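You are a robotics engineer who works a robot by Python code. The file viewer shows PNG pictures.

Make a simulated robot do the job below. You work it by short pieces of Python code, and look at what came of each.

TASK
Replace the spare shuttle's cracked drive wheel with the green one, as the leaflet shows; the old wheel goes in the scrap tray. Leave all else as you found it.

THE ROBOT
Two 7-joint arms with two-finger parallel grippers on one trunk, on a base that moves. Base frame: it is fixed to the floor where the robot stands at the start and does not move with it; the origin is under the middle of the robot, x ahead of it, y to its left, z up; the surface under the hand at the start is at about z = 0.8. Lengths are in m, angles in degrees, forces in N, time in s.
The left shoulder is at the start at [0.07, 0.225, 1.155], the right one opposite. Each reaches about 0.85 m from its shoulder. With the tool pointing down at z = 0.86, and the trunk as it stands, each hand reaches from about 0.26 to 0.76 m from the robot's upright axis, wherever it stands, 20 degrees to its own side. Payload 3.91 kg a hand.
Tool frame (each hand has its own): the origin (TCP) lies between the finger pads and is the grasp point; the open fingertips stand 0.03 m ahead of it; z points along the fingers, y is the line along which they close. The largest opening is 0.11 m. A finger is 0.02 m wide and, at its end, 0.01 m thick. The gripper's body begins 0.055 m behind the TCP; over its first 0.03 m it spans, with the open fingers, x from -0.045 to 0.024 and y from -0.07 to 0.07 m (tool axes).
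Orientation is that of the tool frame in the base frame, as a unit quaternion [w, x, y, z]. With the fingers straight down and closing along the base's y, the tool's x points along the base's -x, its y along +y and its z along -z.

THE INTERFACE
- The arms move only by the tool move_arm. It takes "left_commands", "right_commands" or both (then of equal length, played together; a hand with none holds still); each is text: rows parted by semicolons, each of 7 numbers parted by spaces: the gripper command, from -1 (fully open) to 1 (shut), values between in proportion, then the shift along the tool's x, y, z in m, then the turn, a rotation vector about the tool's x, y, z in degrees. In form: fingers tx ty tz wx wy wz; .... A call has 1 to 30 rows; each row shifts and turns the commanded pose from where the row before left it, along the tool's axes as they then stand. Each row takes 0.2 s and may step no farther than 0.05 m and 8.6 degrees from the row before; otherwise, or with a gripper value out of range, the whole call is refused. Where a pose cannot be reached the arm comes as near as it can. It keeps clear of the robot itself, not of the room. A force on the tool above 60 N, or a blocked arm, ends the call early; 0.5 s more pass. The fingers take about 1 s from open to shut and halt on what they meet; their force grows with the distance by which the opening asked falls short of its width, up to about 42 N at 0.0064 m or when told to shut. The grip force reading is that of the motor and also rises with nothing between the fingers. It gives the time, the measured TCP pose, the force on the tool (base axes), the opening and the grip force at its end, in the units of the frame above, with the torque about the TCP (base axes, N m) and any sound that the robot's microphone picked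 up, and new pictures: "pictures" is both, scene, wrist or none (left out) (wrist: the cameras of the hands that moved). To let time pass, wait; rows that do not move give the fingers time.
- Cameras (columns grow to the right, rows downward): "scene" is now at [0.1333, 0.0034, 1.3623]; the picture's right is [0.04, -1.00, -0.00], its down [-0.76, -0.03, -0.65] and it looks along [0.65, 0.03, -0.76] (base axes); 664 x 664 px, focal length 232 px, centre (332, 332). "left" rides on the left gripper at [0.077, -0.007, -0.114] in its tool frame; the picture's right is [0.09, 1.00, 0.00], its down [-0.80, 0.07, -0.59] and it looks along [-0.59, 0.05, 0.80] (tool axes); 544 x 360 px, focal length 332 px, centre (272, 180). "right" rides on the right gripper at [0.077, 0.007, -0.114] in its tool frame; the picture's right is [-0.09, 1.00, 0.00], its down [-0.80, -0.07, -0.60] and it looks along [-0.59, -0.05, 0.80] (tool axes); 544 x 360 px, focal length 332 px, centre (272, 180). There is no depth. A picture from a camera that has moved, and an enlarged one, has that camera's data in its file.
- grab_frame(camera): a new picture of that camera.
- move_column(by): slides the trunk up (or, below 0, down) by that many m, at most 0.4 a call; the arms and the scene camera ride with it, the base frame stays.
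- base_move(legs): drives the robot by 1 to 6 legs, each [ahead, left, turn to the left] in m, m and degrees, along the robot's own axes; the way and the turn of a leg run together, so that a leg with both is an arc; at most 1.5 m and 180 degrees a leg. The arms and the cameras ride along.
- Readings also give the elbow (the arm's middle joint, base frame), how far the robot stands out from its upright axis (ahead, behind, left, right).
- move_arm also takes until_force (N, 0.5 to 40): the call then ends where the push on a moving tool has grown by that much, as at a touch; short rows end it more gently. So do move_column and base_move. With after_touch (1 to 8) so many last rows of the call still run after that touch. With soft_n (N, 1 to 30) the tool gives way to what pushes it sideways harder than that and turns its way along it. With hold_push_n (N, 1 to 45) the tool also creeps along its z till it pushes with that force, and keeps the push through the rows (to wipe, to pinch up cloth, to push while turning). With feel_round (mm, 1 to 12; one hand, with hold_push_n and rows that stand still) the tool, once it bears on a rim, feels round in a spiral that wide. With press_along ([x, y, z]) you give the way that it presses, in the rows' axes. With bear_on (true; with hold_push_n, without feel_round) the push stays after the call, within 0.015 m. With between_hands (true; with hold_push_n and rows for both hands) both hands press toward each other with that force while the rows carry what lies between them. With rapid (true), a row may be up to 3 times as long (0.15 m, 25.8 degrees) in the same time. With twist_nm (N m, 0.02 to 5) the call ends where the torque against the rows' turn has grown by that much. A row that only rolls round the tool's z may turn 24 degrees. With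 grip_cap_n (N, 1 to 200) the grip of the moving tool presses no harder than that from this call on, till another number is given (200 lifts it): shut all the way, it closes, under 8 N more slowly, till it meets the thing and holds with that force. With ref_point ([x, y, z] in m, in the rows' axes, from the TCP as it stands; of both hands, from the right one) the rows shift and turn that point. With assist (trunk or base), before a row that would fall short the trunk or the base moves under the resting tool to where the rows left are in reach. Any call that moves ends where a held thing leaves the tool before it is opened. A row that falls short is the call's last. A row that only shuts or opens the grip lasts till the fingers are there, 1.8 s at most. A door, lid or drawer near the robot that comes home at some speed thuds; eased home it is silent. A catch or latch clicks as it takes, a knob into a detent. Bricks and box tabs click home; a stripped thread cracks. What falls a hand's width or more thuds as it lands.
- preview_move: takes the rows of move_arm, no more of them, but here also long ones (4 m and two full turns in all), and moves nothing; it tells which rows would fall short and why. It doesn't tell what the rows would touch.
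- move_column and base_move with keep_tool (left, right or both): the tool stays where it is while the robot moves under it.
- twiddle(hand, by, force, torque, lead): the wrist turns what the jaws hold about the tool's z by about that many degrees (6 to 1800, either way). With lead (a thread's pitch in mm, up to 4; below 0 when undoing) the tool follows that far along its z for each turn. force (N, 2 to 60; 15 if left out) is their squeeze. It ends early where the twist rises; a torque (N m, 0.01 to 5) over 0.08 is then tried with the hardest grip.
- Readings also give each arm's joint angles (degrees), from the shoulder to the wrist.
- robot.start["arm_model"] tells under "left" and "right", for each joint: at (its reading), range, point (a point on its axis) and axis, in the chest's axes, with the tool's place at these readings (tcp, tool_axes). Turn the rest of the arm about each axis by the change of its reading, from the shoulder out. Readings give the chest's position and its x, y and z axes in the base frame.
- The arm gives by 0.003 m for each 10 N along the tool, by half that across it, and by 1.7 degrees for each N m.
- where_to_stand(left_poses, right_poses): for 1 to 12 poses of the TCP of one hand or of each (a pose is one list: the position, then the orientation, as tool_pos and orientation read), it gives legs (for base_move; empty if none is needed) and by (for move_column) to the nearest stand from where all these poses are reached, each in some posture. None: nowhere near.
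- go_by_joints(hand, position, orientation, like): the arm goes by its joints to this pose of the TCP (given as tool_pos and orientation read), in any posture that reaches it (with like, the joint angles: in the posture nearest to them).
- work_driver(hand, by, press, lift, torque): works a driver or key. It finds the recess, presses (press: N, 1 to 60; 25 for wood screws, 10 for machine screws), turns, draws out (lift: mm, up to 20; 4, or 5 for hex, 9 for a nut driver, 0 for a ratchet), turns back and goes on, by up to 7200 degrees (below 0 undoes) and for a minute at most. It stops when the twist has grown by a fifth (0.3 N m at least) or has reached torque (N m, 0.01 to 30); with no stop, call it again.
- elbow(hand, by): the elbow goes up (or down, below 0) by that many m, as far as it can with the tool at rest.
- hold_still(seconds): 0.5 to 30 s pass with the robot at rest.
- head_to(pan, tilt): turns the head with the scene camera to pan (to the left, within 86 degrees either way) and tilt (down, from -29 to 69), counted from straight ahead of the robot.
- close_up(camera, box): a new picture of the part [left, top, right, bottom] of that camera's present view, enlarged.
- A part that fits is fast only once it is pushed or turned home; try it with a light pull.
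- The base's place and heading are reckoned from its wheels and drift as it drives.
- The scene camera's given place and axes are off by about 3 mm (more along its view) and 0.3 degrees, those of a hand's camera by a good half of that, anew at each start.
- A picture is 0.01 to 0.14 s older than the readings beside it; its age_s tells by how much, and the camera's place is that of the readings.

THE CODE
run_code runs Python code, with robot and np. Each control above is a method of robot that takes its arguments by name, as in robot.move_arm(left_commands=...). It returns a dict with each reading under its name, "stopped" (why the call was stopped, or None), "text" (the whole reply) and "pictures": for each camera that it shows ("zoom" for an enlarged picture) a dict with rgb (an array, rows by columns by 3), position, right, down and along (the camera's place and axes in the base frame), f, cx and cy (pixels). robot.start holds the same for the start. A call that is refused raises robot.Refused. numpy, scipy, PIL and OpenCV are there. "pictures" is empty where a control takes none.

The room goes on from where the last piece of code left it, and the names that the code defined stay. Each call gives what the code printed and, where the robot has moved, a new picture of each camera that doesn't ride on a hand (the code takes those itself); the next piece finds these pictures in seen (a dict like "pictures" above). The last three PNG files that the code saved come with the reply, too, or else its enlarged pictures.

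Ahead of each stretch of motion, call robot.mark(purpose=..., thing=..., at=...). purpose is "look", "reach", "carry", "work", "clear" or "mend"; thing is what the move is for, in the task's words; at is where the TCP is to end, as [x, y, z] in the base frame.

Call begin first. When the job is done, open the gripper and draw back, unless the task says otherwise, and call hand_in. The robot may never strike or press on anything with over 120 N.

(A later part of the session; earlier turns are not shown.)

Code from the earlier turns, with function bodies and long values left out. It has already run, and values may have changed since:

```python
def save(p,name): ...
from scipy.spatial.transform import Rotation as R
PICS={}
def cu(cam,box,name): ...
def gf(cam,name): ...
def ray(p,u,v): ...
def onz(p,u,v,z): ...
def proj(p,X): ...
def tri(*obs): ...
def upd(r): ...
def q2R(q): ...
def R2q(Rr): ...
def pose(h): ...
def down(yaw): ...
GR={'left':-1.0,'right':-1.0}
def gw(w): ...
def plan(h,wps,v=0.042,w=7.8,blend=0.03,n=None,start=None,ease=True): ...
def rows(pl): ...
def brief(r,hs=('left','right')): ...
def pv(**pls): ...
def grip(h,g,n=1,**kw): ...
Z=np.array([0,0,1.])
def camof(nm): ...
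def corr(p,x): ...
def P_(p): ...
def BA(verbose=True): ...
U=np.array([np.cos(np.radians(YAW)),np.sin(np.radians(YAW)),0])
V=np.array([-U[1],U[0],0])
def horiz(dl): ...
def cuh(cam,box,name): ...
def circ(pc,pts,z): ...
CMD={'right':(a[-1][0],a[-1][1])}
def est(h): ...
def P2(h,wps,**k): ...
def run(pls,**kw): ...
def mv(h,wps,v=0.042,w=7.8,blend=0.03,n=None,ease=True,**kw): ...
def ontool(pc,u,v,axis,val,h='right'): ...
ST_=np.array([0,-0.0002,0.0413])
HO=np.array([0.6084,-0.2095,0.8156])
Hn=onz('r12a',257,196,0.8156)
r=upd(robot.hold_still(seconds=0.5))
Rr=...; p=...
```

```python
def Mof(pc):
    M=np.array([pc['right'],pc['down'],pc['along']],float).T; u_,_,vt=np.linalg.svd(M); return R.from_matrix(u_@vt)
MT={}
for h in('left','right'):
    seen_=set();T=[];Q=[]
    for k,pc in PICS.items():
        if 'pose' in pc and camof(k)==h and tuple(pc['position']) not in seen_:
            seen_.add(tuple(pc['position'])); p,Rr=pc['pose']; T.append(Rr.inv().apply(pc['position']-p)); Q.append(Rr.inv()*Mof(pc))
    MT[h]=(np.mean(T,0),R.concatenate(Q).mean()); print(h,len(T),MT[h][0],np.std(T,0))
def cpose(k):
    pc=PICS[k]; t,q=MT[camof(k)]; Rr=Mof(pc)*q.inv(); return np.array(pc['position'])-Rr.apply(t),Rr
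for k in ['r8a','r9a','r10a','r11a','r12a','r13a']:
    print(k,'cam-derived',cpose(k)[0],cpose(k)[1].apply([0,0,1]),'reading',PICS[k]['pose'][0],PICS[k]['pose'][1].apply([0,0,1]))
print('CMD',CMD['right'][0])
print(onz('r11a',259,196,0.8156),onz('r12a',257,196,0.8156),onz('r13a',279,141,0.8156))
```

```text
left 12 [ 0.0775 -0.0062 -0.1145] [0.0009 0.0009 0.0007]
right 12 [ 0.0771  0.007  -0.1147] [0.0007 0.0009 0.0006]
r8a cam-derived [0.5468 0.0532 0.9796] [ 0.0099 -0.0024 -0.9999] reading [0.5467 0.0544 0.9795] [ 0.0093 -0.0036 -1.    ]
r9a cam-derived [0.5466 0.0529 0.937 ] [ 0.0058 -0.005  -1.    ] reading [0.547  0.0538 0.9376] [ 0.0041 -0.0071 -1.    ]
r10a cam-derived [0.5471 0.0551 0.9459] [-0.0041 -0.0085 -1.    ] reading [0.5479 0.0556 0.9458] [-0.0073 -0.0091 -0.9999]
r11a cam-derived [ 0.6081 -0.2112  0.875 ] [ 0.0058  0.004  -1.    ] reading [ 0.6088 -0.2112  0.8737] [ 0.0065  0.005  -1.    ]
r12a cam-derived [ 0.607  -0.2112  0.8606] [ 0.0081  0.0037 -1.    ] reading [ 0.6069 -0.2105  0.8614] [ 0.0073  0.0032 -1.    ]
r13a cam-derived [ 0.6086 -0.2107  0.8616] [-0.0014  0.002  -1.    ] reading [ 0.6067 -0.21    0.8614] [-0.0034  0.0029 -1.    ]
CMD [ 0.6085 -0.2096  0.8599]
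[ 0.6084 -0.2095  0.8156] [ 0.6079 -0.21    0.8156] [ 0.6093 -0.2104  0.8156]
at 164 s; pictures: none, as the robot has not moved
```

```python
def ontool(k,u,v,axis,val):
    p,Rr=cpose(k); o,d=ray(k,u,v); o=Rr.inv().apply(o-p); d=Rr.inv().apply(d); return o+d*(val-o[axis])/d[axis]
def totool(k,X):
    p,Rr=cpose(k); return Rr.inv().apply(np.array(X)-p)
print('before twiddle head',totool('r9a',onz('r9a',261.5,229.5,0.9136)))
for k,q in [('r10a',(269,228)),('r11a',(268.5,327)),('r12a',(265.5,317)),('r13a',(279,305))]:
    print(k,'head',ontool(k,*q,2,0.0235),ontool(k,*q,2,0.025))
for k,q in [('r11a',(270,234)),('r12a',(268,190)),('r13a',(283,131))]:
    print(k,'tip edge',ontool(k,*q,2,0.045))
print('hole',totool('r13a',onz('r13a',279,141,0.8156)),totool('r12a',onz('r12a',257,196,0.8156)))
```

```text
before twiddle head [ 0.0006 -0.0004  0.0234]
r10a head [0.0007 0.0005 0.0235] [-0.0002  0.0004  0.025 ]
r11a head [0.0008 0.0005 0.0235] [-0.      0.0004  0.025 ]
r12a head [0.0009 0.0006 0.0235] [0.0001 0.0005 0.025 ]
r13a head [0.0008 0.0006 0.0235] [-0.0001  0.0005  0.025 ]
r11a tip edge [0.0021 0.0006 0.045 ]
r12a tip edge [0.0017 0.0008 0.045 ]
r13a tip edge [0.0019 0.0008 0.045 ]
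hole [0.0007 0.0004 0.046 ] [ 0.0012 -0.0003  0.045 ]
at 164 s; pictures: none, as the robot has not moved
```

```python
def rel(h,steps,**kw):
    """steps: list of (tx,ty,tz[,wx,wy,wz]) in tool axes"""
    txt='; '.join('%.4f '%GR[h]+' '.join('%.5f'%x for x in (list(s)+[0]*6)[:6]) for s in steps)
    r=upd(robot.move_arm(**{h+'_commands':txt},**kw)); brief(r,[h])
    if r['stopped'] is None and h in CMD and not any(k in kw for k in('soft_n','hold_push_n')):
        p,Rr=CMD[h]
        for s in steps:
            s=(list(s)+[0]*6)[:6]; p=p+Rr.apply(s[:3]); Rr=Rr*R.from_rotvec(s[3:],degrees=True)
        CMD[h]=(p,Rr)
    else: CMD.pop(h,None)
    return r
rel('right',[(0.0003,0,-0.0022),(0.0014,-0.0003,0),(0,0,0)])
cuh('right',[238,100,299,145],'r14a')
```

```text
t 165.8 stopped: None
right [ 0.6085 -0.2075  0.8638] z [-0.0034  0.0029 -1.    ] yaw -133.08 F [0.7, -0.2, -0.9] M [-0.01, 0.0, 0.0] w 0.0086 gf 22.4 q [105.5, 21.7, -127.6, 65.9, -65.9, 25.8, -91.9]
  | right joints allow a turn about the tool's z of: [270.0, -90.0]
at 166 s; pictures: scene, r14a.png
```

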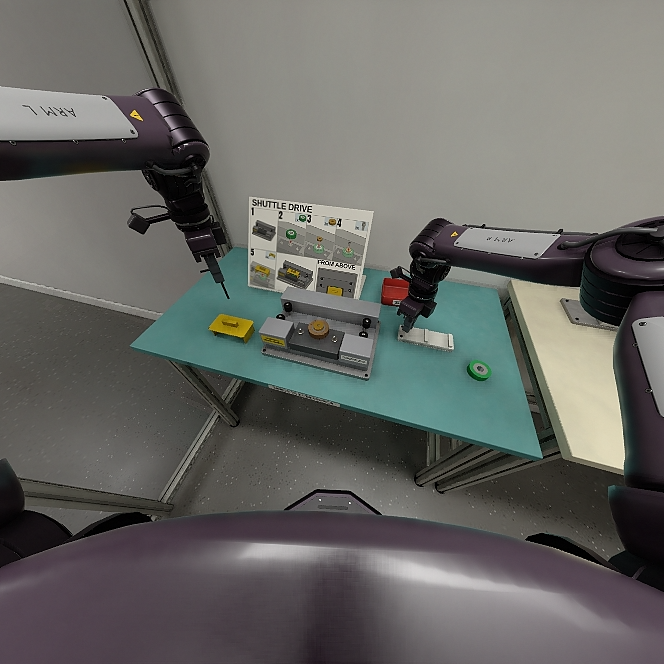

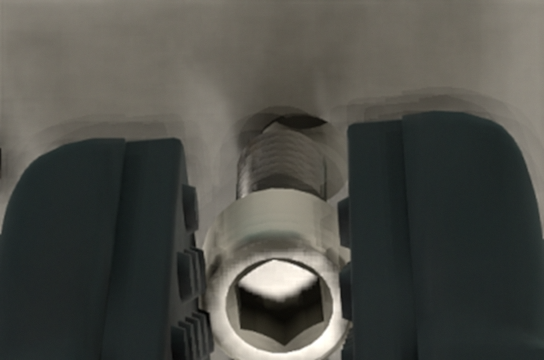

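```python
r=rel('right',[(0,0.0008,0),(0,0,0.0015),(0,0,0.002)]+[(0,0,0.003)]*4,until_force=3)
cuh('right',[238,100,299,145],'r15a')
cuh('scene',[395,315,425,345],'s18z')
```

```text
t 167.2 stopped: stopped in row 5 (right hand): the force on the tool changed by as much as was asked; the commanded pose now lies on the row's line, as far along as the tool got
right [ 0.6092 -0.208   0.8607] z [-0.0034  0.0029 -1.    ] yaw -133.08 F [-0.8, -0.6, 0.1] M [0.01, 0.01, -0.01] w 0.0086 gf 22.6 q [105.1, 21.5, -127.7, 65.3, -65.7, 25.8, -92.1]
  | right joints allow a turn about the tool's z of: [270.0, -90.0]
  | stopped in row 5 (right hand): the force on the tool changed by as much as was asked; the commanded pose now lies on the row's line, as far along as the tool got
at 167 s; pictures: scene, r15a.png, s18z.png
```

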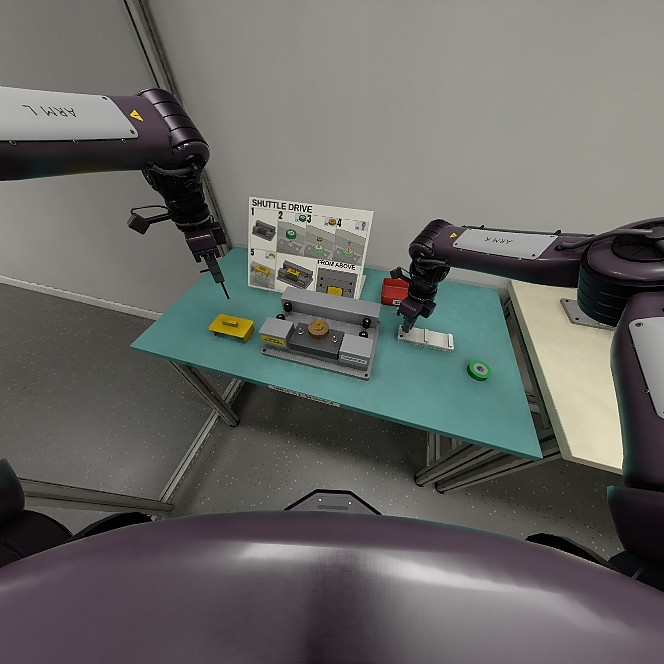

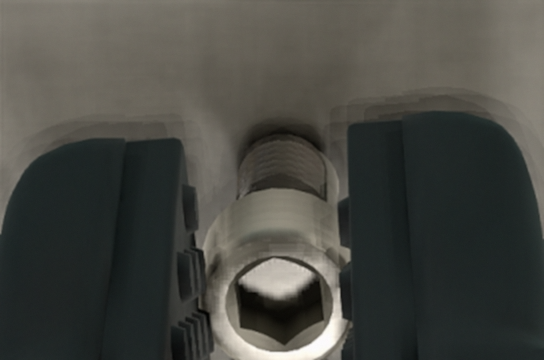

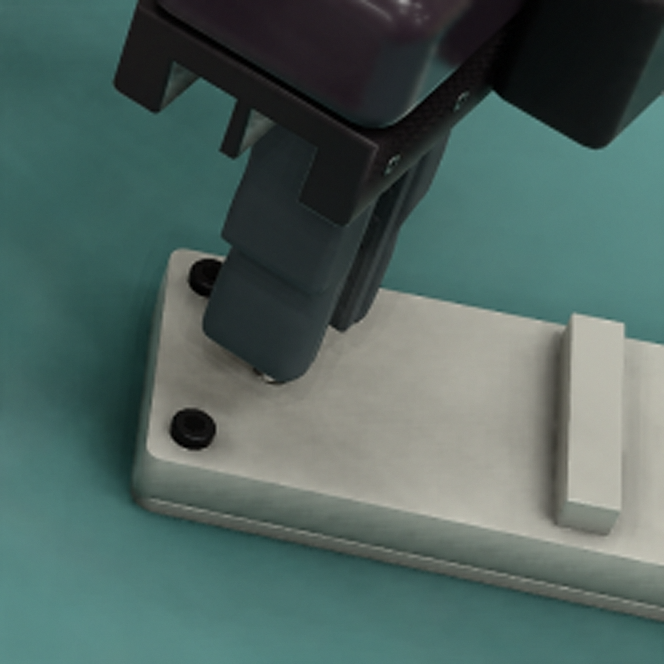

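```python
r=rel('right',[(0.0001,0.0003,0),(0.0001,0.0003,0)]+[(0,0,0)]*6,hold_push_n=2)
cuh('right',[238,100,299,145],'r16a')
cuh('scene',[395,315,425,345],'s19z')
```

```text
t 169.1 stopped: None
right [ 0.6092 -0.2085  0.8559] z [-0.0026  0.001  -1.    ] yaw -133.08 F [-2.3, -0.7, 0.2] M [-0.04, 0.05, -0.01] w 0.0086 gf 22.9 q [104.5, 21.2, -127.9, 64.7, -65.4, 25.8, -92.2]
  | right joints allow a turn about the tool's z of: [270.0, -90.0]
at 169 s; pictures: scene, r16a.png, s19z.png
```

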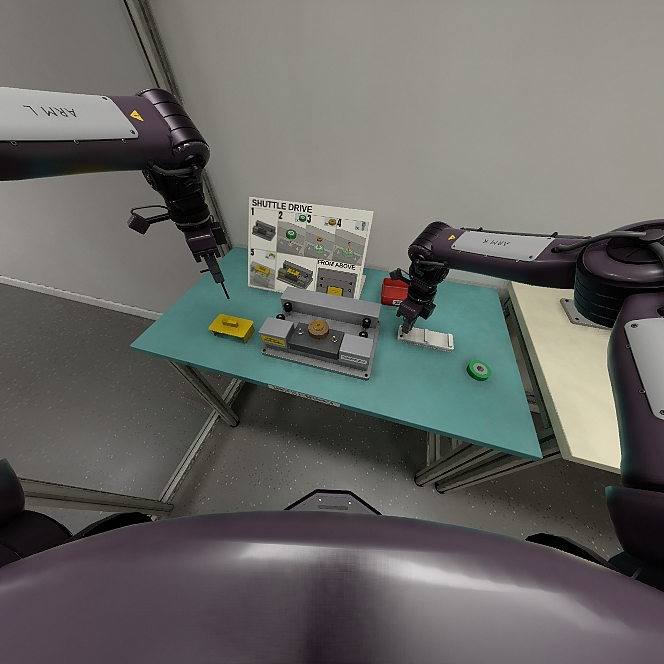

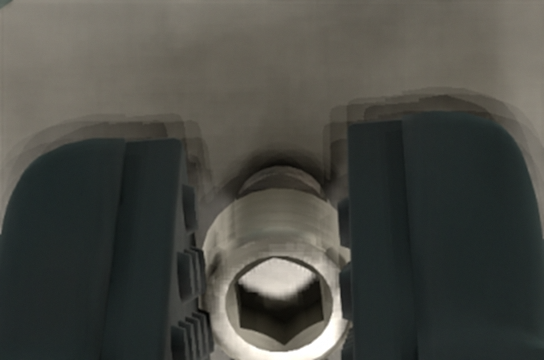

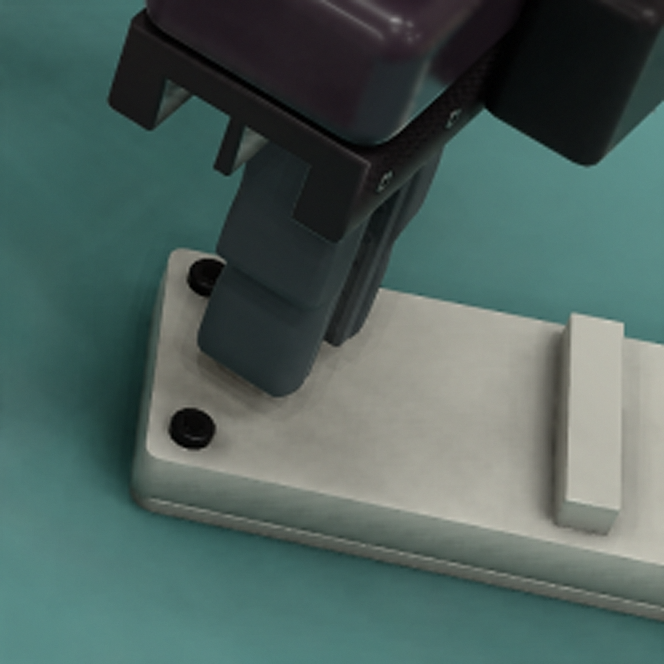

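```python
r=rel('right',[(-0.0004,-0.0002,0.002),(-0.0002,0,0.003),(0,0,0.003)],until_force=5)
cuh('right',[238,100,299,145],'r17a')
```

```text
t 170.4 stopped: stopped in row 3 (right hand): the force on the tool changed by as much as was asked; the commanded pose now lies on the row's line, as far along as the tool got
right [ 0.6103 -0.2087  0.8491] z [-0.0026  0.001  -1.    ] yaw -133.08 F [-1.2, -0.8, -0.1] M [-0.01, 0.03, -0.02] w 0.0086 gf 22.8 q [103.8, 21.2, -127.9, 64.7, -64.9, 25.3, -92.1]
  | right joints allow a turn about the tool's z of: [270.0, -90.0]
  | stopped in row 3 (right hand): the force on the tool changed by as much as was asked; the commanded pose now lies on the row's line, as far along as the tool got
at 170 s; pictures: scene, r17a.png
```

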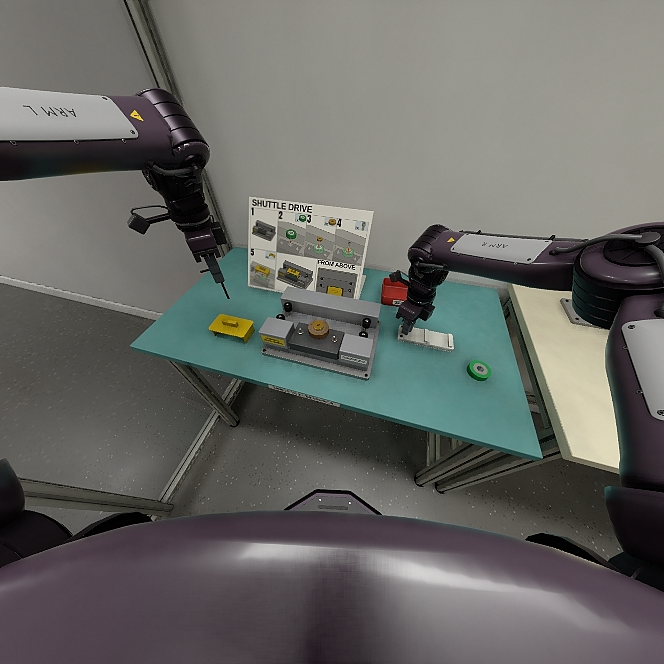

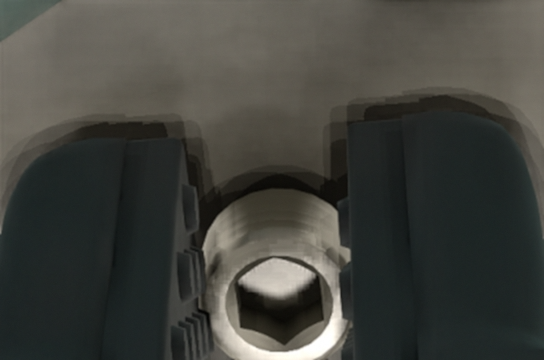

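```python
SCR_PARK=pose('right')
robot.mark(purpose='clear',thing='wheel screw',at=[0.609,-0.209,0.90])
grip('right',gw(0.016),grip_cap_n=200)
cuh('right',[238,100,299,145],'r18a')
p,Rr=pose('right'); AX=np.array([0.5467,0.0537,0])
robot.mark(purpose='reach',thing='brass washer',at=[AX[0],AX[1],0.9295])
mv('right',[(p+Z*0.03,),([0.598,-0.185,0.985],None,gw(0.03)),(AX+Z*0.985,down(227),gw(0.042)),(AX+Z*0.945,)],blend=0.035,pic='r19')
cuh('right',[200,70,340,162],'r19a')
cuh('scene',[298,305,338,345],'s20z')
```

```text
t 171.4 stopped: None
right [ 0.6091 -0.2089  0.8488] z [ 0.001   0.0026 -1.    ] yaw -133.12 F [0.4, 0.1, -0.8] M [-0.04, -0.02, -0.02] w 0.0165 gf 0.0 q [103.9, 21.6, -127.8, 65.2, -64.6, 24.8, -91.9]
  | right joints allow a turn about the tool's z of: [270.0, -90.0]
t 175.0 stopped: None
right [0.547  0.0547 0.9451] z [-0.0029 -0.0034 -1.    ] yaw -132.71 F [0.2, -0.5, 0.8] M [0.01, -0.01, 0.01] w 0.0424 gf 0.0 q [114.2, -8.8, -120.9, 62.7, -69.7, 36.7, -65.8]
  | right joints allow a turn about the tool's z of: [240.0, -130.0]
  err mm right [0.3 1.  0.1]
at 175 s; pictures: scene, r19.png, r19a.png, s20z.png
```

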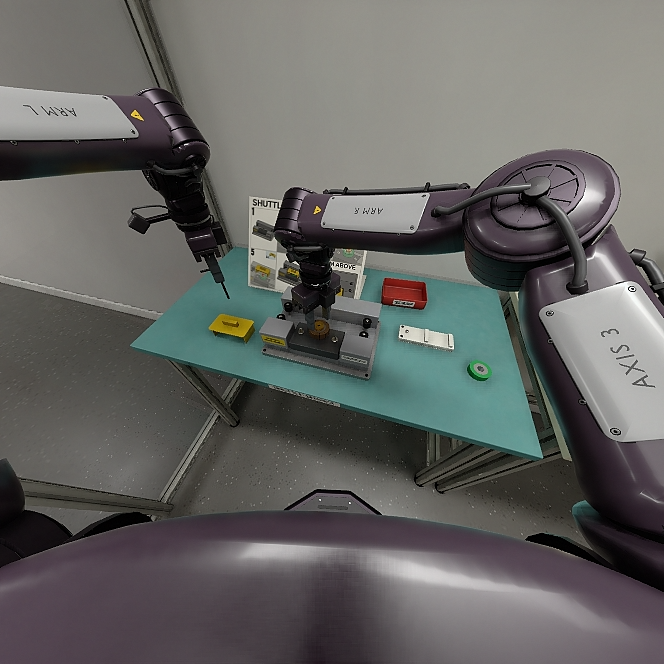

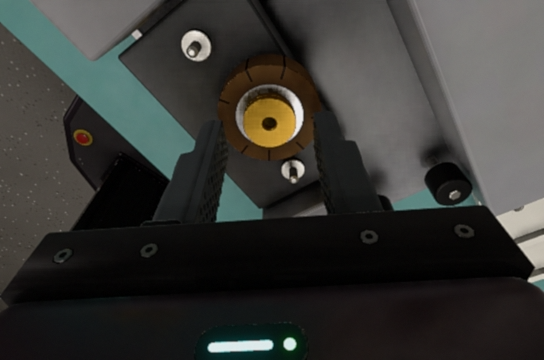

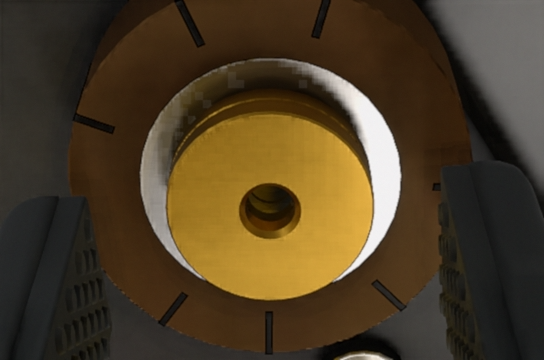

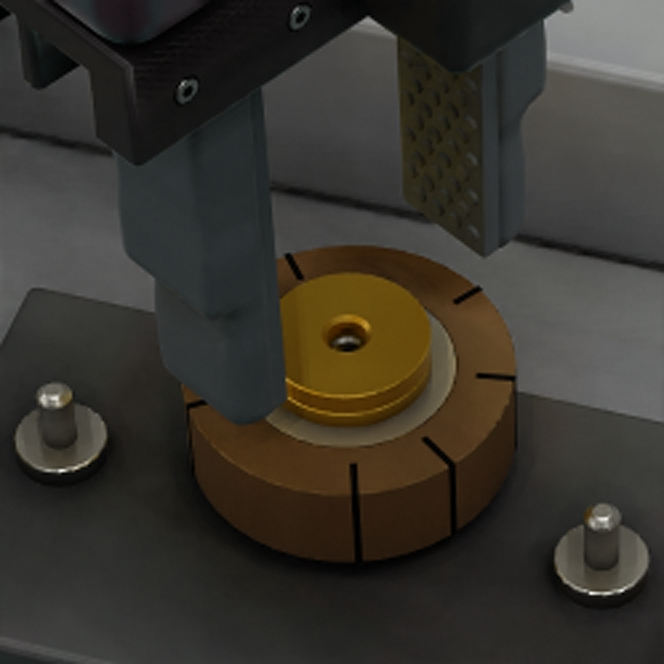

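```python
c,dia=circ('r19a',[(167,205),(270,114),(372,207),(268,299),(197,140),(345,142),(200,275),(340,277)],0.906); print(c,dia,onz('r19a',270,210.5,0.906))
t=totool('r19a',np.r_[c,0.906]); print('washer in tool',t)
rel('right',[(t[0]-0.0003,t[1]-0.0005,0.008),(0,0,0.0055),(0,0,t[2]-0.0235-0.0135)])
grip('right',1,grip_cap_n=25)
WASH_HOME=pose('right')
cuh('right',[200,70,340,162],'r20a')
cuh('scene',[298,305,338,345],'s21z')
```

```text
[0.5481 0.0536] 0.027433606667681357 [0.5482 0.0537 0.906 ]
washer in tool [0.0007 0.0005 0.0385]
t 176.1 stopped: None
right [0.547  0.0547 0.93  ] z [-0.0029 -0.0034 -1.    ] yaw -132.71 F [1.0, -0.2, 0.0] M [-0.03, 0.02, 0.01] w 0.0424 gf 0.1 q [112.5, -8.9, -121.4, 62.6, -68.6, 35.3, -65.3]
  | right joints allow a turn about the tool's z of: [240.0, -130.0]
t 177.7 stopped: None
right [0.5466 0.0547 0.9304] z [-0.0013 -0.0071 -1.    ] yaw -132.71 F [1.8, -0.1, 0.8] M [0.0, 0.03, 0.0] w 0.0269 gf 23.1 q [112.6, -8.9, -121.3, 62.9, -68.7, 35.0, -65.1]
  | right joints allow a turn about the tool's z of: [240.0, -130.0]
at 178 s; pictures: scene, r20a.png, s21z.png
```

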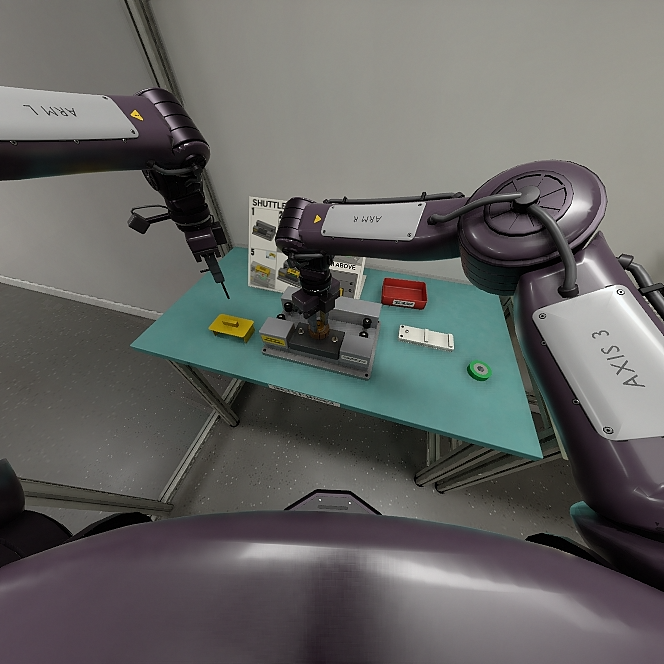

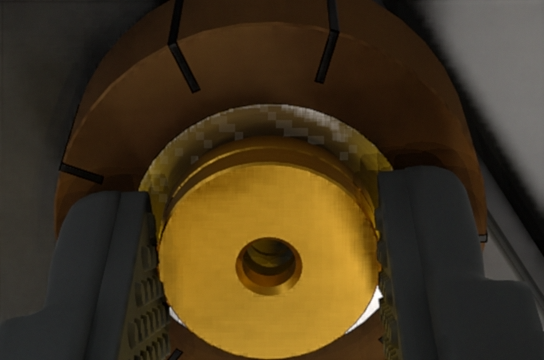

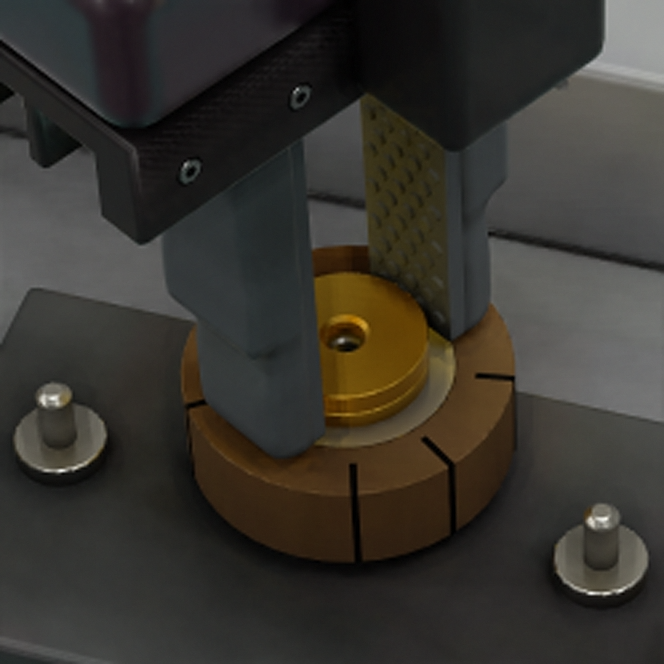

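```python
p,Rr=pose('right'); WP=np.array([0.515,-0.225,0])
robot.mark(purpose='carry',thing='brass washer',at=[WP[0],WP[1],0.832])
mv('right',[(p+Z*0.012,),(p+Z*0.05,),(WP+Z*0.97+V*0.02,down(227)),(WP+Z*0.89,),(WP+Z*0.843,)],blend=0.03,n=14)
cuh('right',[200,70,340,162],'r21a')
cuh('scene',[298,305,338,345],'s22z')
```

```text
t 181.5 stopped: None
right [ 0.5144 -0.2249  0.8425] z [-0.0016  0.0037 -1.    ] yaw -132.71 F [0.5, 0.1, -0.3] M [0.02, 0.0, 0.01] w 0.0269 gf 23.2 q [109.1, 37.8, -127.0, 93.9, -63.8, 13.3, -83.0]
  | right joints allow a turn about the tool's z of: [260.0, -90.0]
  err mm right [-0.6  0.1 -0.5]
at 182 s; pictures: scene, r21a.png, s22z.png
```

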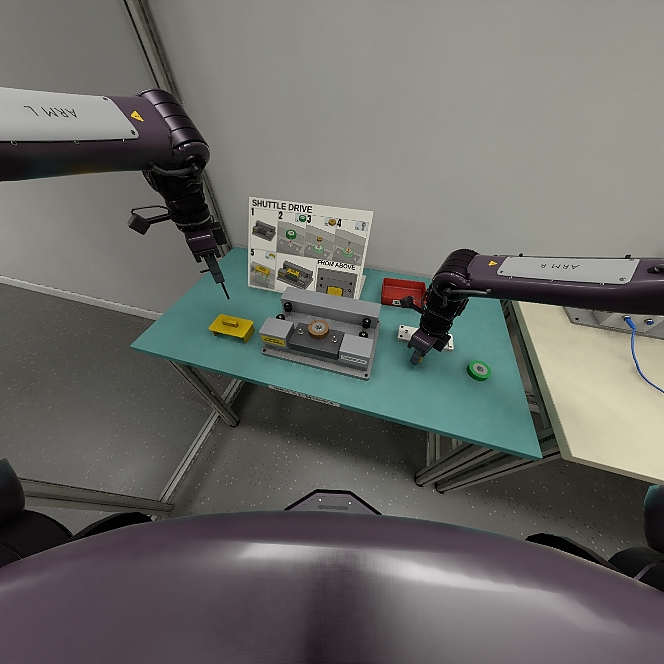

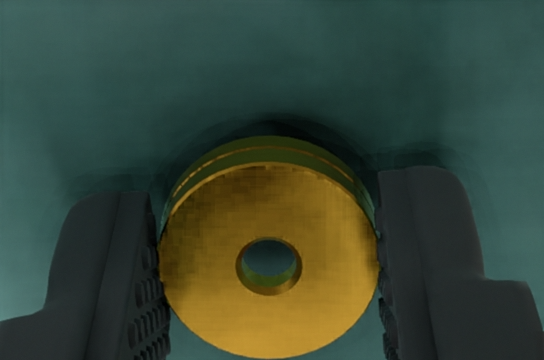

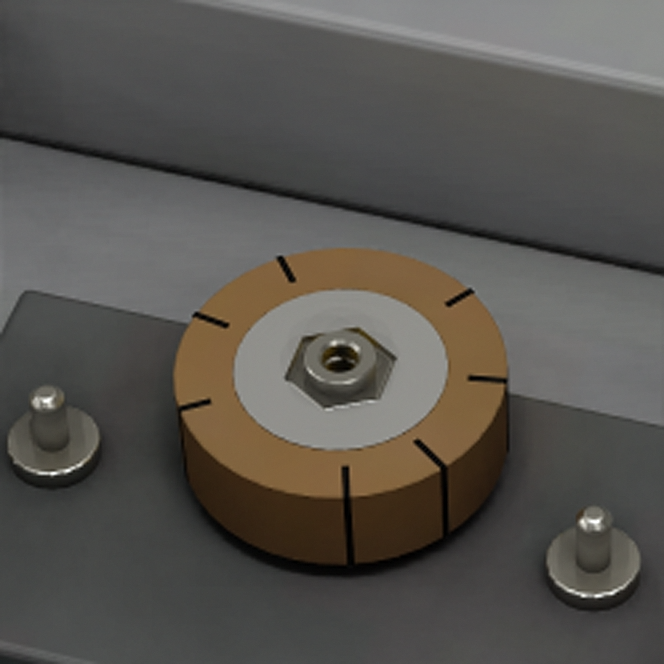

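```python
r=rel('right',[(0,0,0.004)]*5,until_force=3)
cuh('right',[200,70,340,162],'r22a')
```

```text
t 182.9 stopped: stopped in row 5 (right hand): the force on the tool changed by as much as was asked; the commanded pose now lies on the row's line, as far along as the tool got
right [ 0.5149 -0.2234  0.8325] z [-0.0016  0.0037 -1.    ] yaw -132.71 F [-0.7, 0.1, 0.1] M [0.0, 0.0, 0.02] w 0.0269 gf 22.8 q [106.0, 38.4, -124.2, 93.0, -65.1, 11.2, -84.0]
  | right joints allow a turn about the tool's z of: [260.0, -90.0]
  | stopped in row 5 (right hand): the force on the tool changed by as much as was asked; the commanded pose now lies on the row's line, as far along as the tool got
at 183 s; pictures: scene, r22a.png
```

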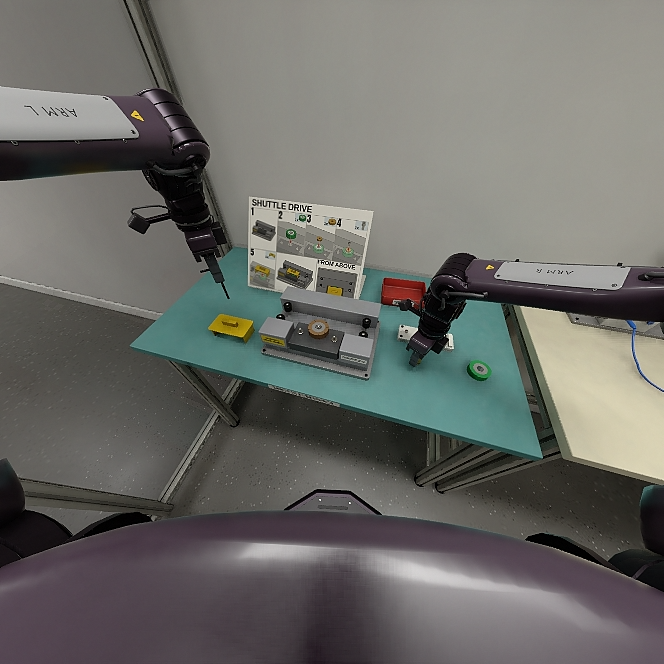

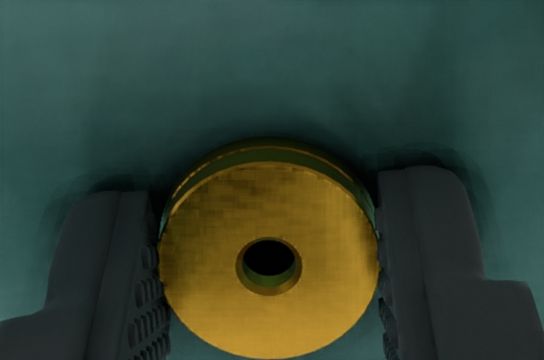

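```python
WASH_PARK=pose('right')
robot.mark(purpose='clear',thing='brass washer',at=[0.515,-0.224,0.88])
grip('right',gw(0.04))
p,Rr=pose('right')
robot.mark(purpose='reach',thing='cracked drive wheel',at=[AX[0],AX[1],0.9115])
mv('right',[(p+Z*0.04,),([0.52,-0.195,0.975],None,gw(0.06)),(AX+Z*0.985,down(227),gw(0.072)),(AX+Z*0.945,)],blend=0.035,pic='r23')
cuh('right',[200,65,340,157],'r23a')
cuh('right',[238,90,299,135],'r23b')
```

```text
t 183.7 stopped: None
right [ 0.5145 -0.225   0.8324] z [-0.0016  0.0037 -1.    ] yaw -132.71 F [0.3, -0.2, 0.4] M [0.0, -0.02, -0.03] w 0.0398 gf 0.0 q [106.1, 38.5, -124.2, 93.0, -65.1, 11.2, -84.2]
  | right joints allow a turn about the tool's z of: [260.0, -90.0]
t 187.6 stopped: None
right [0.547  0.0537 0.9436] z [ 0.0076 -0.0076 -0.9999] yaw -133.48 F [-0.4, 0.4, -0.2] M [0.01, 0.0, 0.0] w 0.0718 gf 0.0 q [114.1, -8.6, -121.1, 63.2, -69.3, 36.0, -64.8]
  | right joints allow a turn about the tool's z of: [240.0, -130.0]
  err mm right [ 0.3  0.  -1.4]
at 188 s; pictures: scene, r23.png, r23a.png, r23b.png
```

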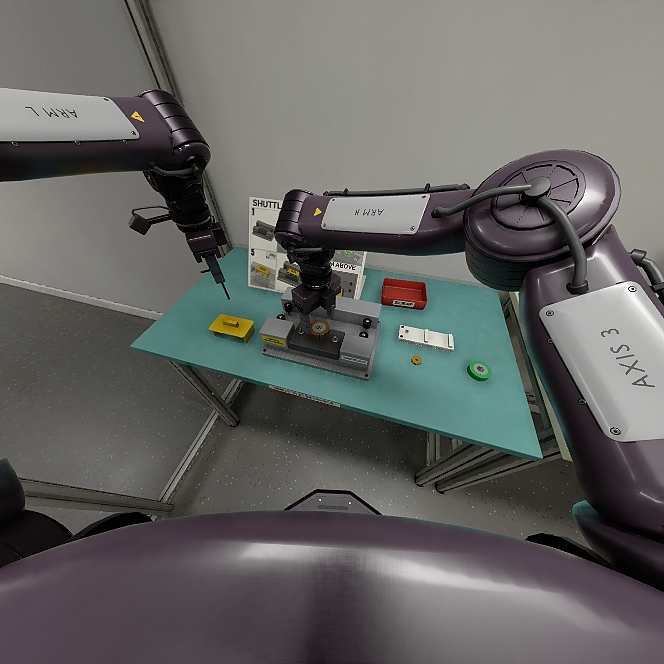

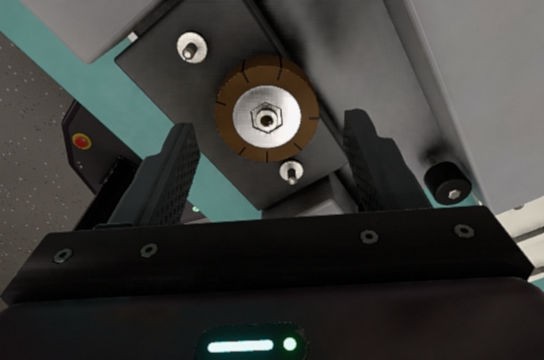

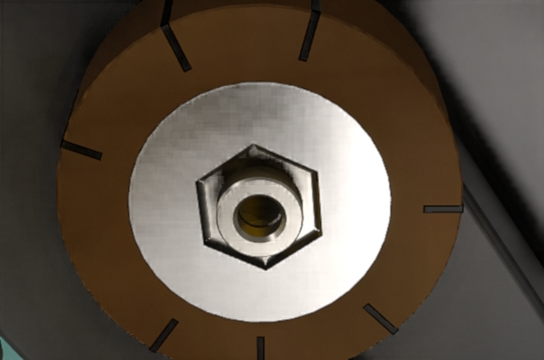

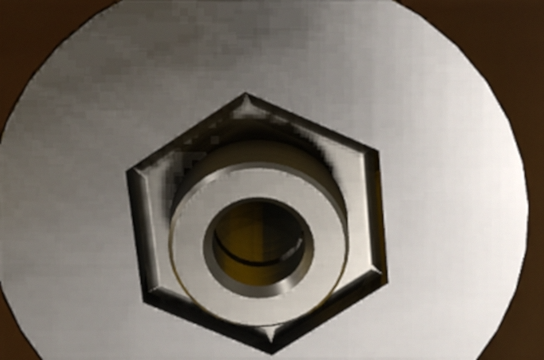

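```python
def hexfit(k,pts,z):
    X=np.array([onz(k,*q,z)[:2] for q in pts]); c=X.mean(0); d=X-c
    ang=np.degrees(np.angle(np.exp(6j*np.arctan2(d[:,1],d[:,0])).mean()))/6
    return c,ang%60,np.linalg.norm(d,axis=1).mean()*np.sqrt(3),np.round(np.degrees(np.arctan2(d[:,1],d[:,0]))%60,1)
print('bore',hexfit('r23b',[(246,92),(379,150),(388,283),(271,355),(142,302),(126,170)],0.898))
print('shaft',hexfit('r23b',[(247,106),(364,155),(371,266),(269,330),(157,287),(144,174)],0.897))
for z in[0.901,0.902,0.903,0.904]: print('spigot',z,circ('r23b',[(173,245),(258,167),(344,240),(262,325),(195,190),(322,188),(198,300),(322,298)],z))
c,dia=circ('r23a',[(129,200),(258,82),(391,200),(262,321),(165,117),(352,115),(168,287),(352,287)],0.898); print(c,dia)
t=totool('r23a',np.r_[c,0.898]); print('wheel in tool',t)
for nm,q in dict(a=(70,370),b=(85,200),c=(472,243),d=(490,420)).items(): print('tray rim',onz('s_tray1',*q,0.84))
for nm,q in dict(a=(58,445),d=(458,497)).items(): print('tray base',onz('s_tray1',*q,0.80))
```

```text
bore (array([0.5466, 0.0536]), np.float64(46.118970282092604), np.float64(0.016731617359489317), array([46. , 46.4, 46.1, 46.1, 46.2, 45.9]))
shaft (array([0.5466, 0.0536]), np.float64(46.57443468357377), np.float64(0.014451942213086216), array([46.4, 45.7, 47.8, 46. , 46.5, 47.1]))
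spigot 0.901 (array([0.5467, 0.0536]), np.float64(0.011417547239356902))
spigot 0.902 (array([0.5471, 0.054 ]), np.float64(0.011345837308581717))
spigot 0.903 (array([0.5475, 0.0543]), np.float64(0.01127412737780283))
spigot 0.904 (array([0.5479, 0.0546]), np.float64(0.011202417447059817))
[0.5467 0.0536] 0.03600706005910974
wheel in tool [ 0.0007 -0.0009  0.0454]
tray rim [ 0.7489 -0.1466  0.84  ]
tray rim [ 0.8497 -0.1626  0.84  ]
tray rim [ 0.8287 -0.3078  0.84  ]
tray rim [ 0.7281 -0.2923  0.84  ]
tray base [ 0.7525 -0.1491  0.8   ]
tray base [ 0.7304 -0.2935  0.8   ]
at 188 s; pictures: none, as the robot has not moved
```

```python
def lean(yaw,t): return down(yaw)*R.from_euler('y',t,degrees=True)
AX=np.array([0.5467,0.0536,0])
for t in [20,25,30]:
    R1=lean(227,t); R2=lean(178,t); TR=np.array([0.780,-0.225,0])
    g1=AX+Z*0.891-R1.apply([0,0,0.021]); g2=TR+Z*0.815-R2.apply([0,0,0.021])
    pl=P2('right',[(g1+Z*0.025,R1),(g1,),(g1+Z*0.06,),(g2+Z*0.14-U*0.03,R2),(g2+Z*0.06,),(g2,)],v=0.06,w=10)
    print(t,R2.apply([0,0,1]),g1,g2); pv(right=pl)
```

```text
20 [ 0.3418 -0.0119 -0.9397] [0.5418 0.0483 0.9107] [ 0.7728 -0.2247  0.8347]
13 rows: right hand would fall short: row 12, 13 (row 12: joint 3 at its end (1 is at the shoulder); short by 0.034 m and 0.0 degrees; another posture of the arm reaches the last pose; with assist the robot looks for a place from which the rows are in reach)
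25 [ 0.4224 -0.0147 -0.9063] [0.5406 0.0471 0.91  ] [ 0.7711 -0.2247  0.834 ]
13 rows: every row is in reach
30 [ 0.4997 -0.0174 -0.866 ] [0.5395 0.0459 0.9092] [ 0.7695 -0.2246  0.8332]
14 rows: every row is in reach
at 188 s; pictures: scene
```

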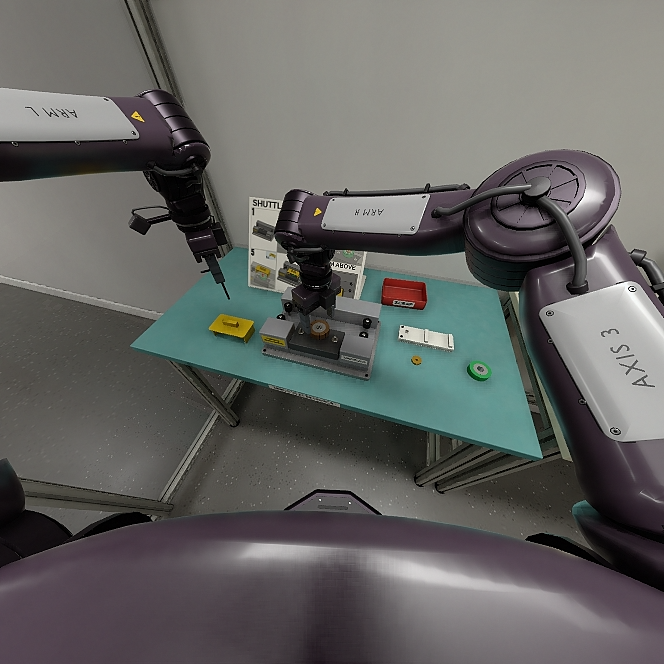

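```python
R1=lean(227,28); R2=lean(175,28)
g1=AX+Z*0.8912-R1.apply([0,0,0.021])+down(227).apply([0,-0.0005,0])
mv('right',[(g1+Z*0.012,R1),(g1,)],v=0.012,blend=0.008)
grip('right',1,grip_cap_n=35)
cuh('scene',[290,295,350,355],'s23z')
gf('right','r24')
```

```text
t 189.1 stopped: None
right [0.5395 0.0448 0.9082] z [ 0.3174  0.3423 -0.8844] yaw -133.21 F [-0.1, 0.8, -0.5] M [-0.02, -0.01, 0.01] w 0.0718 gf 0.3 q [108.0, 17.4, -114.6, 96.3, -45.4, -0.3, -55.8]
  | right joints allow a turn about the tool's z of: [250.0, -140.0]
  err mm right [-0.1 -1.9 -1.5]
t 190.3 stopped: None
right [0.5399 0.0452 0.9086] z [ 0.3178  0.3407 -0.8848] yaw -133.14 F [-0.6, -0.8, 0.1] M [0.04, -0.01, 0.02] w 0.0552 gf 32.4 q [108.1, 17.2, -114.6, 96.1, -45.5, -0.4, -55.8]
  | right joints allow a turn about the tool's z of: [250.0, -140.0]
at 190 s; pictures: scene, s23z.png, r24.png
```

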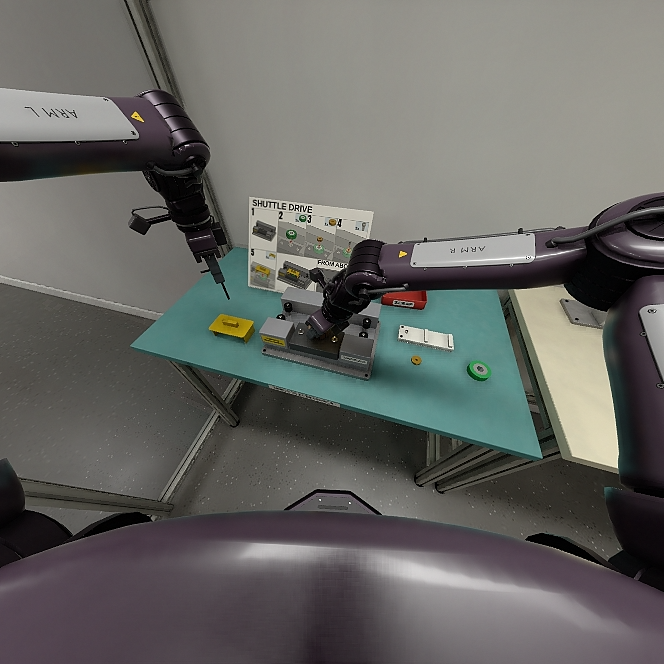

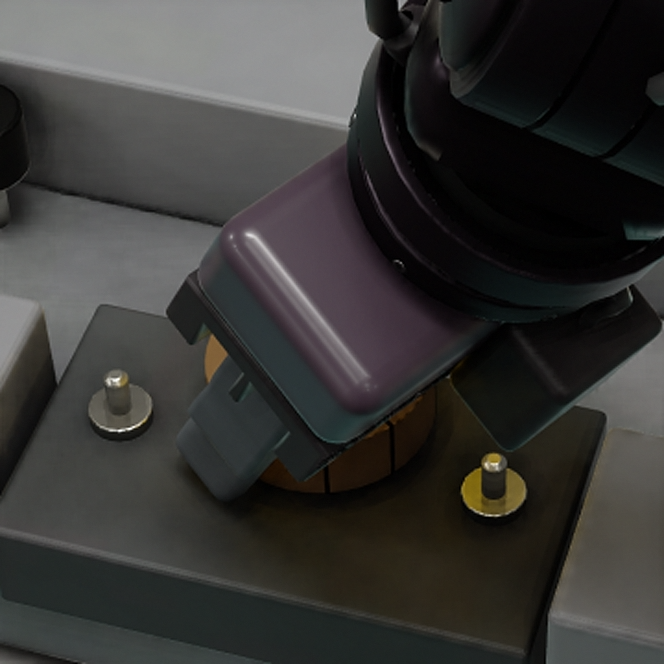

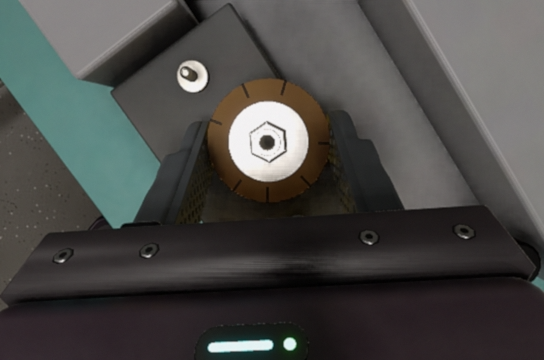

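```python
cuh('right',[222,110,313,170],'r24a')
OLD_HOME=pose('right'); 
robot.mark(purpose='carry',thing='cracked drive wheel',at=[0.771,-0.225,0.834])
p=est('right')[0]
r=mv('right',[(p+Z*0.03,)],v=0.01,ease=False,until_force=20)
cuh('right',[222,110,313,170],'r25a')
```

```text
t 192.2 stopped: None
right [0.5414 0.0472 0.9388] z [ 0.3178  0.3407 -0.8848] yaw -133.14 F [0.0, -0.5, -0.1] M [-0.03, 0.04, 0.02] w 0.0552 gf 32.1 q [111.8, 17.6, -113.5, 97.0, -47.4, 2.7, -54.3]
  | right joints allow a turn about the tool's z of: [250.0, -140.0]
  err mm right [ 1.7  1.1 -0.5]
at 192 s; pictures: scene, r24a.png, r25a.png
```

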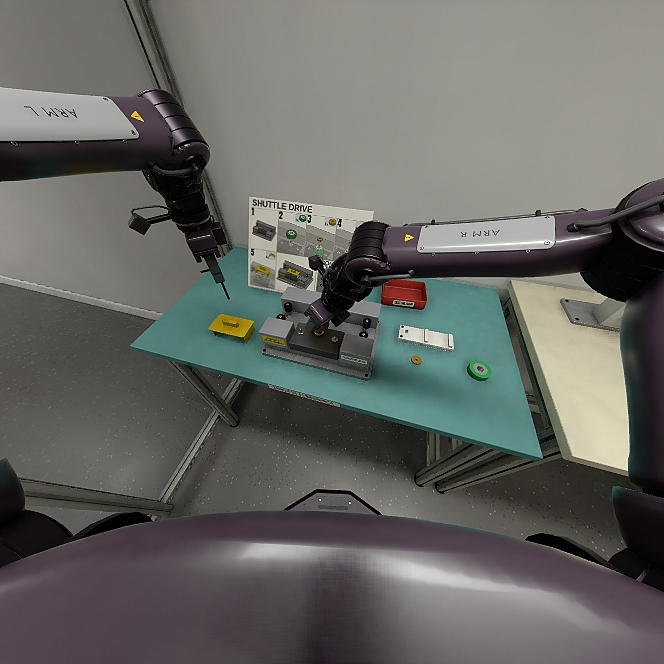

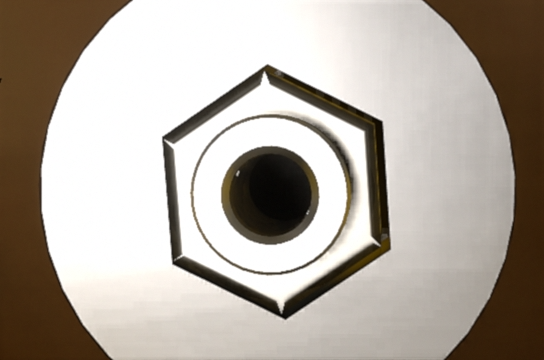

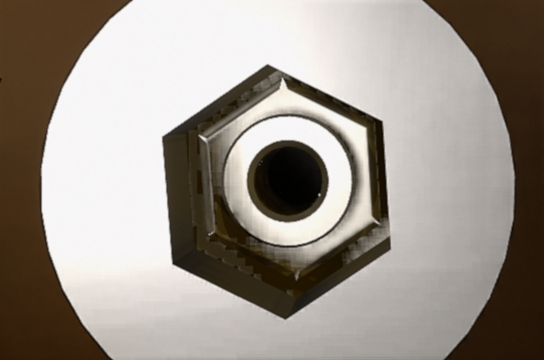

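```python
print('leaflet corner',onz('leaf5',54,513,0.80),onz('s_sh0',517,165,0.80),onz('s_sh0',550,50,0.80))
p=est('right')[0]; TR=np.array([0.781,-0.225,0])
g2=TR+Z*0.8155-R2.apply([0,0,0.021])
pl=P2('right',[(p+Z*0.04,),([0.62,-0.17,0.975],lean(195,28)),(g2+Z*0.10-U*0.005,R2),(g2+Z*0.012,)],blend=0.045)
r=pv(right=pl)
if 'every row' in r['text']:
    run({'right':pl},pic='r26')
    cuh('scene',[375,255,445,325],'s24z')
```

```text
leaflet corner [0.8293 0.3527 0.8   ] [ 0.772  -0.0711  0.8   ] [ 0.9192 -0.1044  0.8   ]
14 rows: every row is in reach
t 196.0 stopped: None
right [ 0.7701 -0.2238  0.8473] z [ 0.4702 -0.0379 -0.8817] yaw 175.08 F [0.2, -0.2, -0.5] M [0.0, -0.02, 0.01] w 0.0552 gf 32.5 q [91.7, 12.1, -123.2, 35.1, -46.7, 10.6, -49.8]
  | right joints allow a turn about the tool's z of: [360.0, -140.0]
  err mm right [-1.1  0.3  1.3]
at 196 s; pictures: scene, r26.png, s24z.png
```

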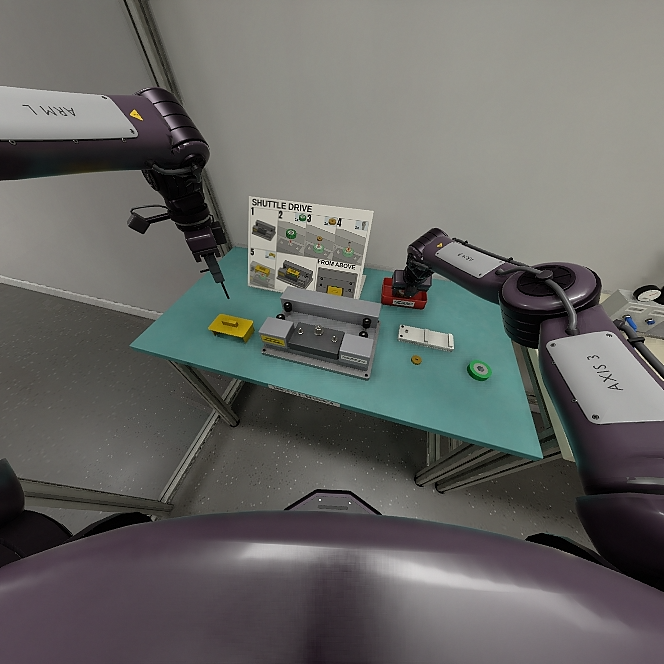

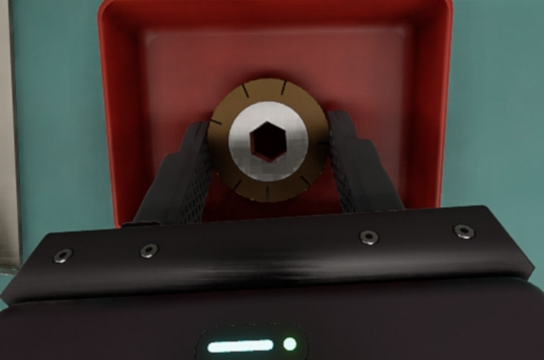

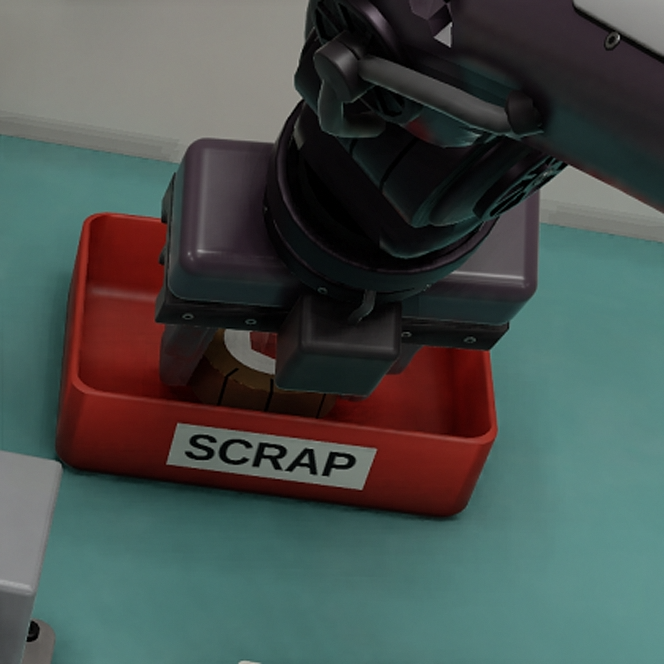

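```python
p=est('right')[0]
r=mv('right',[(p-Z*0.02,)],v=0.004,ease=False,until_force=3)
gf('right','r27')
print(hexfit('r_wheel0',[(242,164),(276,172),(296,201),(280,223),(245,215),(226,185)],0.82))
print(hexfit('s_wheel0',[(308,277),(358,290),(385,330),(360,357),(309,342),(282,302)],0.82))
cuh('scene',[290,305,350,355],'s25z')
```

```text
t 197.6 stopped: stopped in row 6 (right hand): the force on the tool changed by as much as was asked; the commanded pose now lies on the row's line, as far along as the tool got
right [ 0.7724 -0.2224  0.8346] z [ 0.4668 -0.0377 -0.8835] yaw 175.08 F [0.7, -1.2, -1.2] M [0.04, 0.02, 0.0] w 0.0552 gf 32.4 q [90.1, 11.1, -123.6, 32.9, -45.9, 11.0, -50.0]
  | right joints allow a turn about the tool's z of: [360.0, -140.0]
  | stopped in row 6 (right hand): the force on the tool changed by as much as was asked; the commanded pose now lies on the row's line, as far along as the tool got
(array([ 0.4832, -0.3874]), np.float64(9.542914615780303), np.float64(0.016567733685340102), array([ 8.8, 10.5, 10.9,  9.2,  9.4,  8.6]))
(array([ 0.4826, -0.3879]), np.float64(11.528627063644421), np.float64(0.016802571182855004), array([10.9, 11.6, 12.6, 10.6, 11.3, 12.3]))
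at 198 s; pictures: scene, r27.png, s25z.png
```

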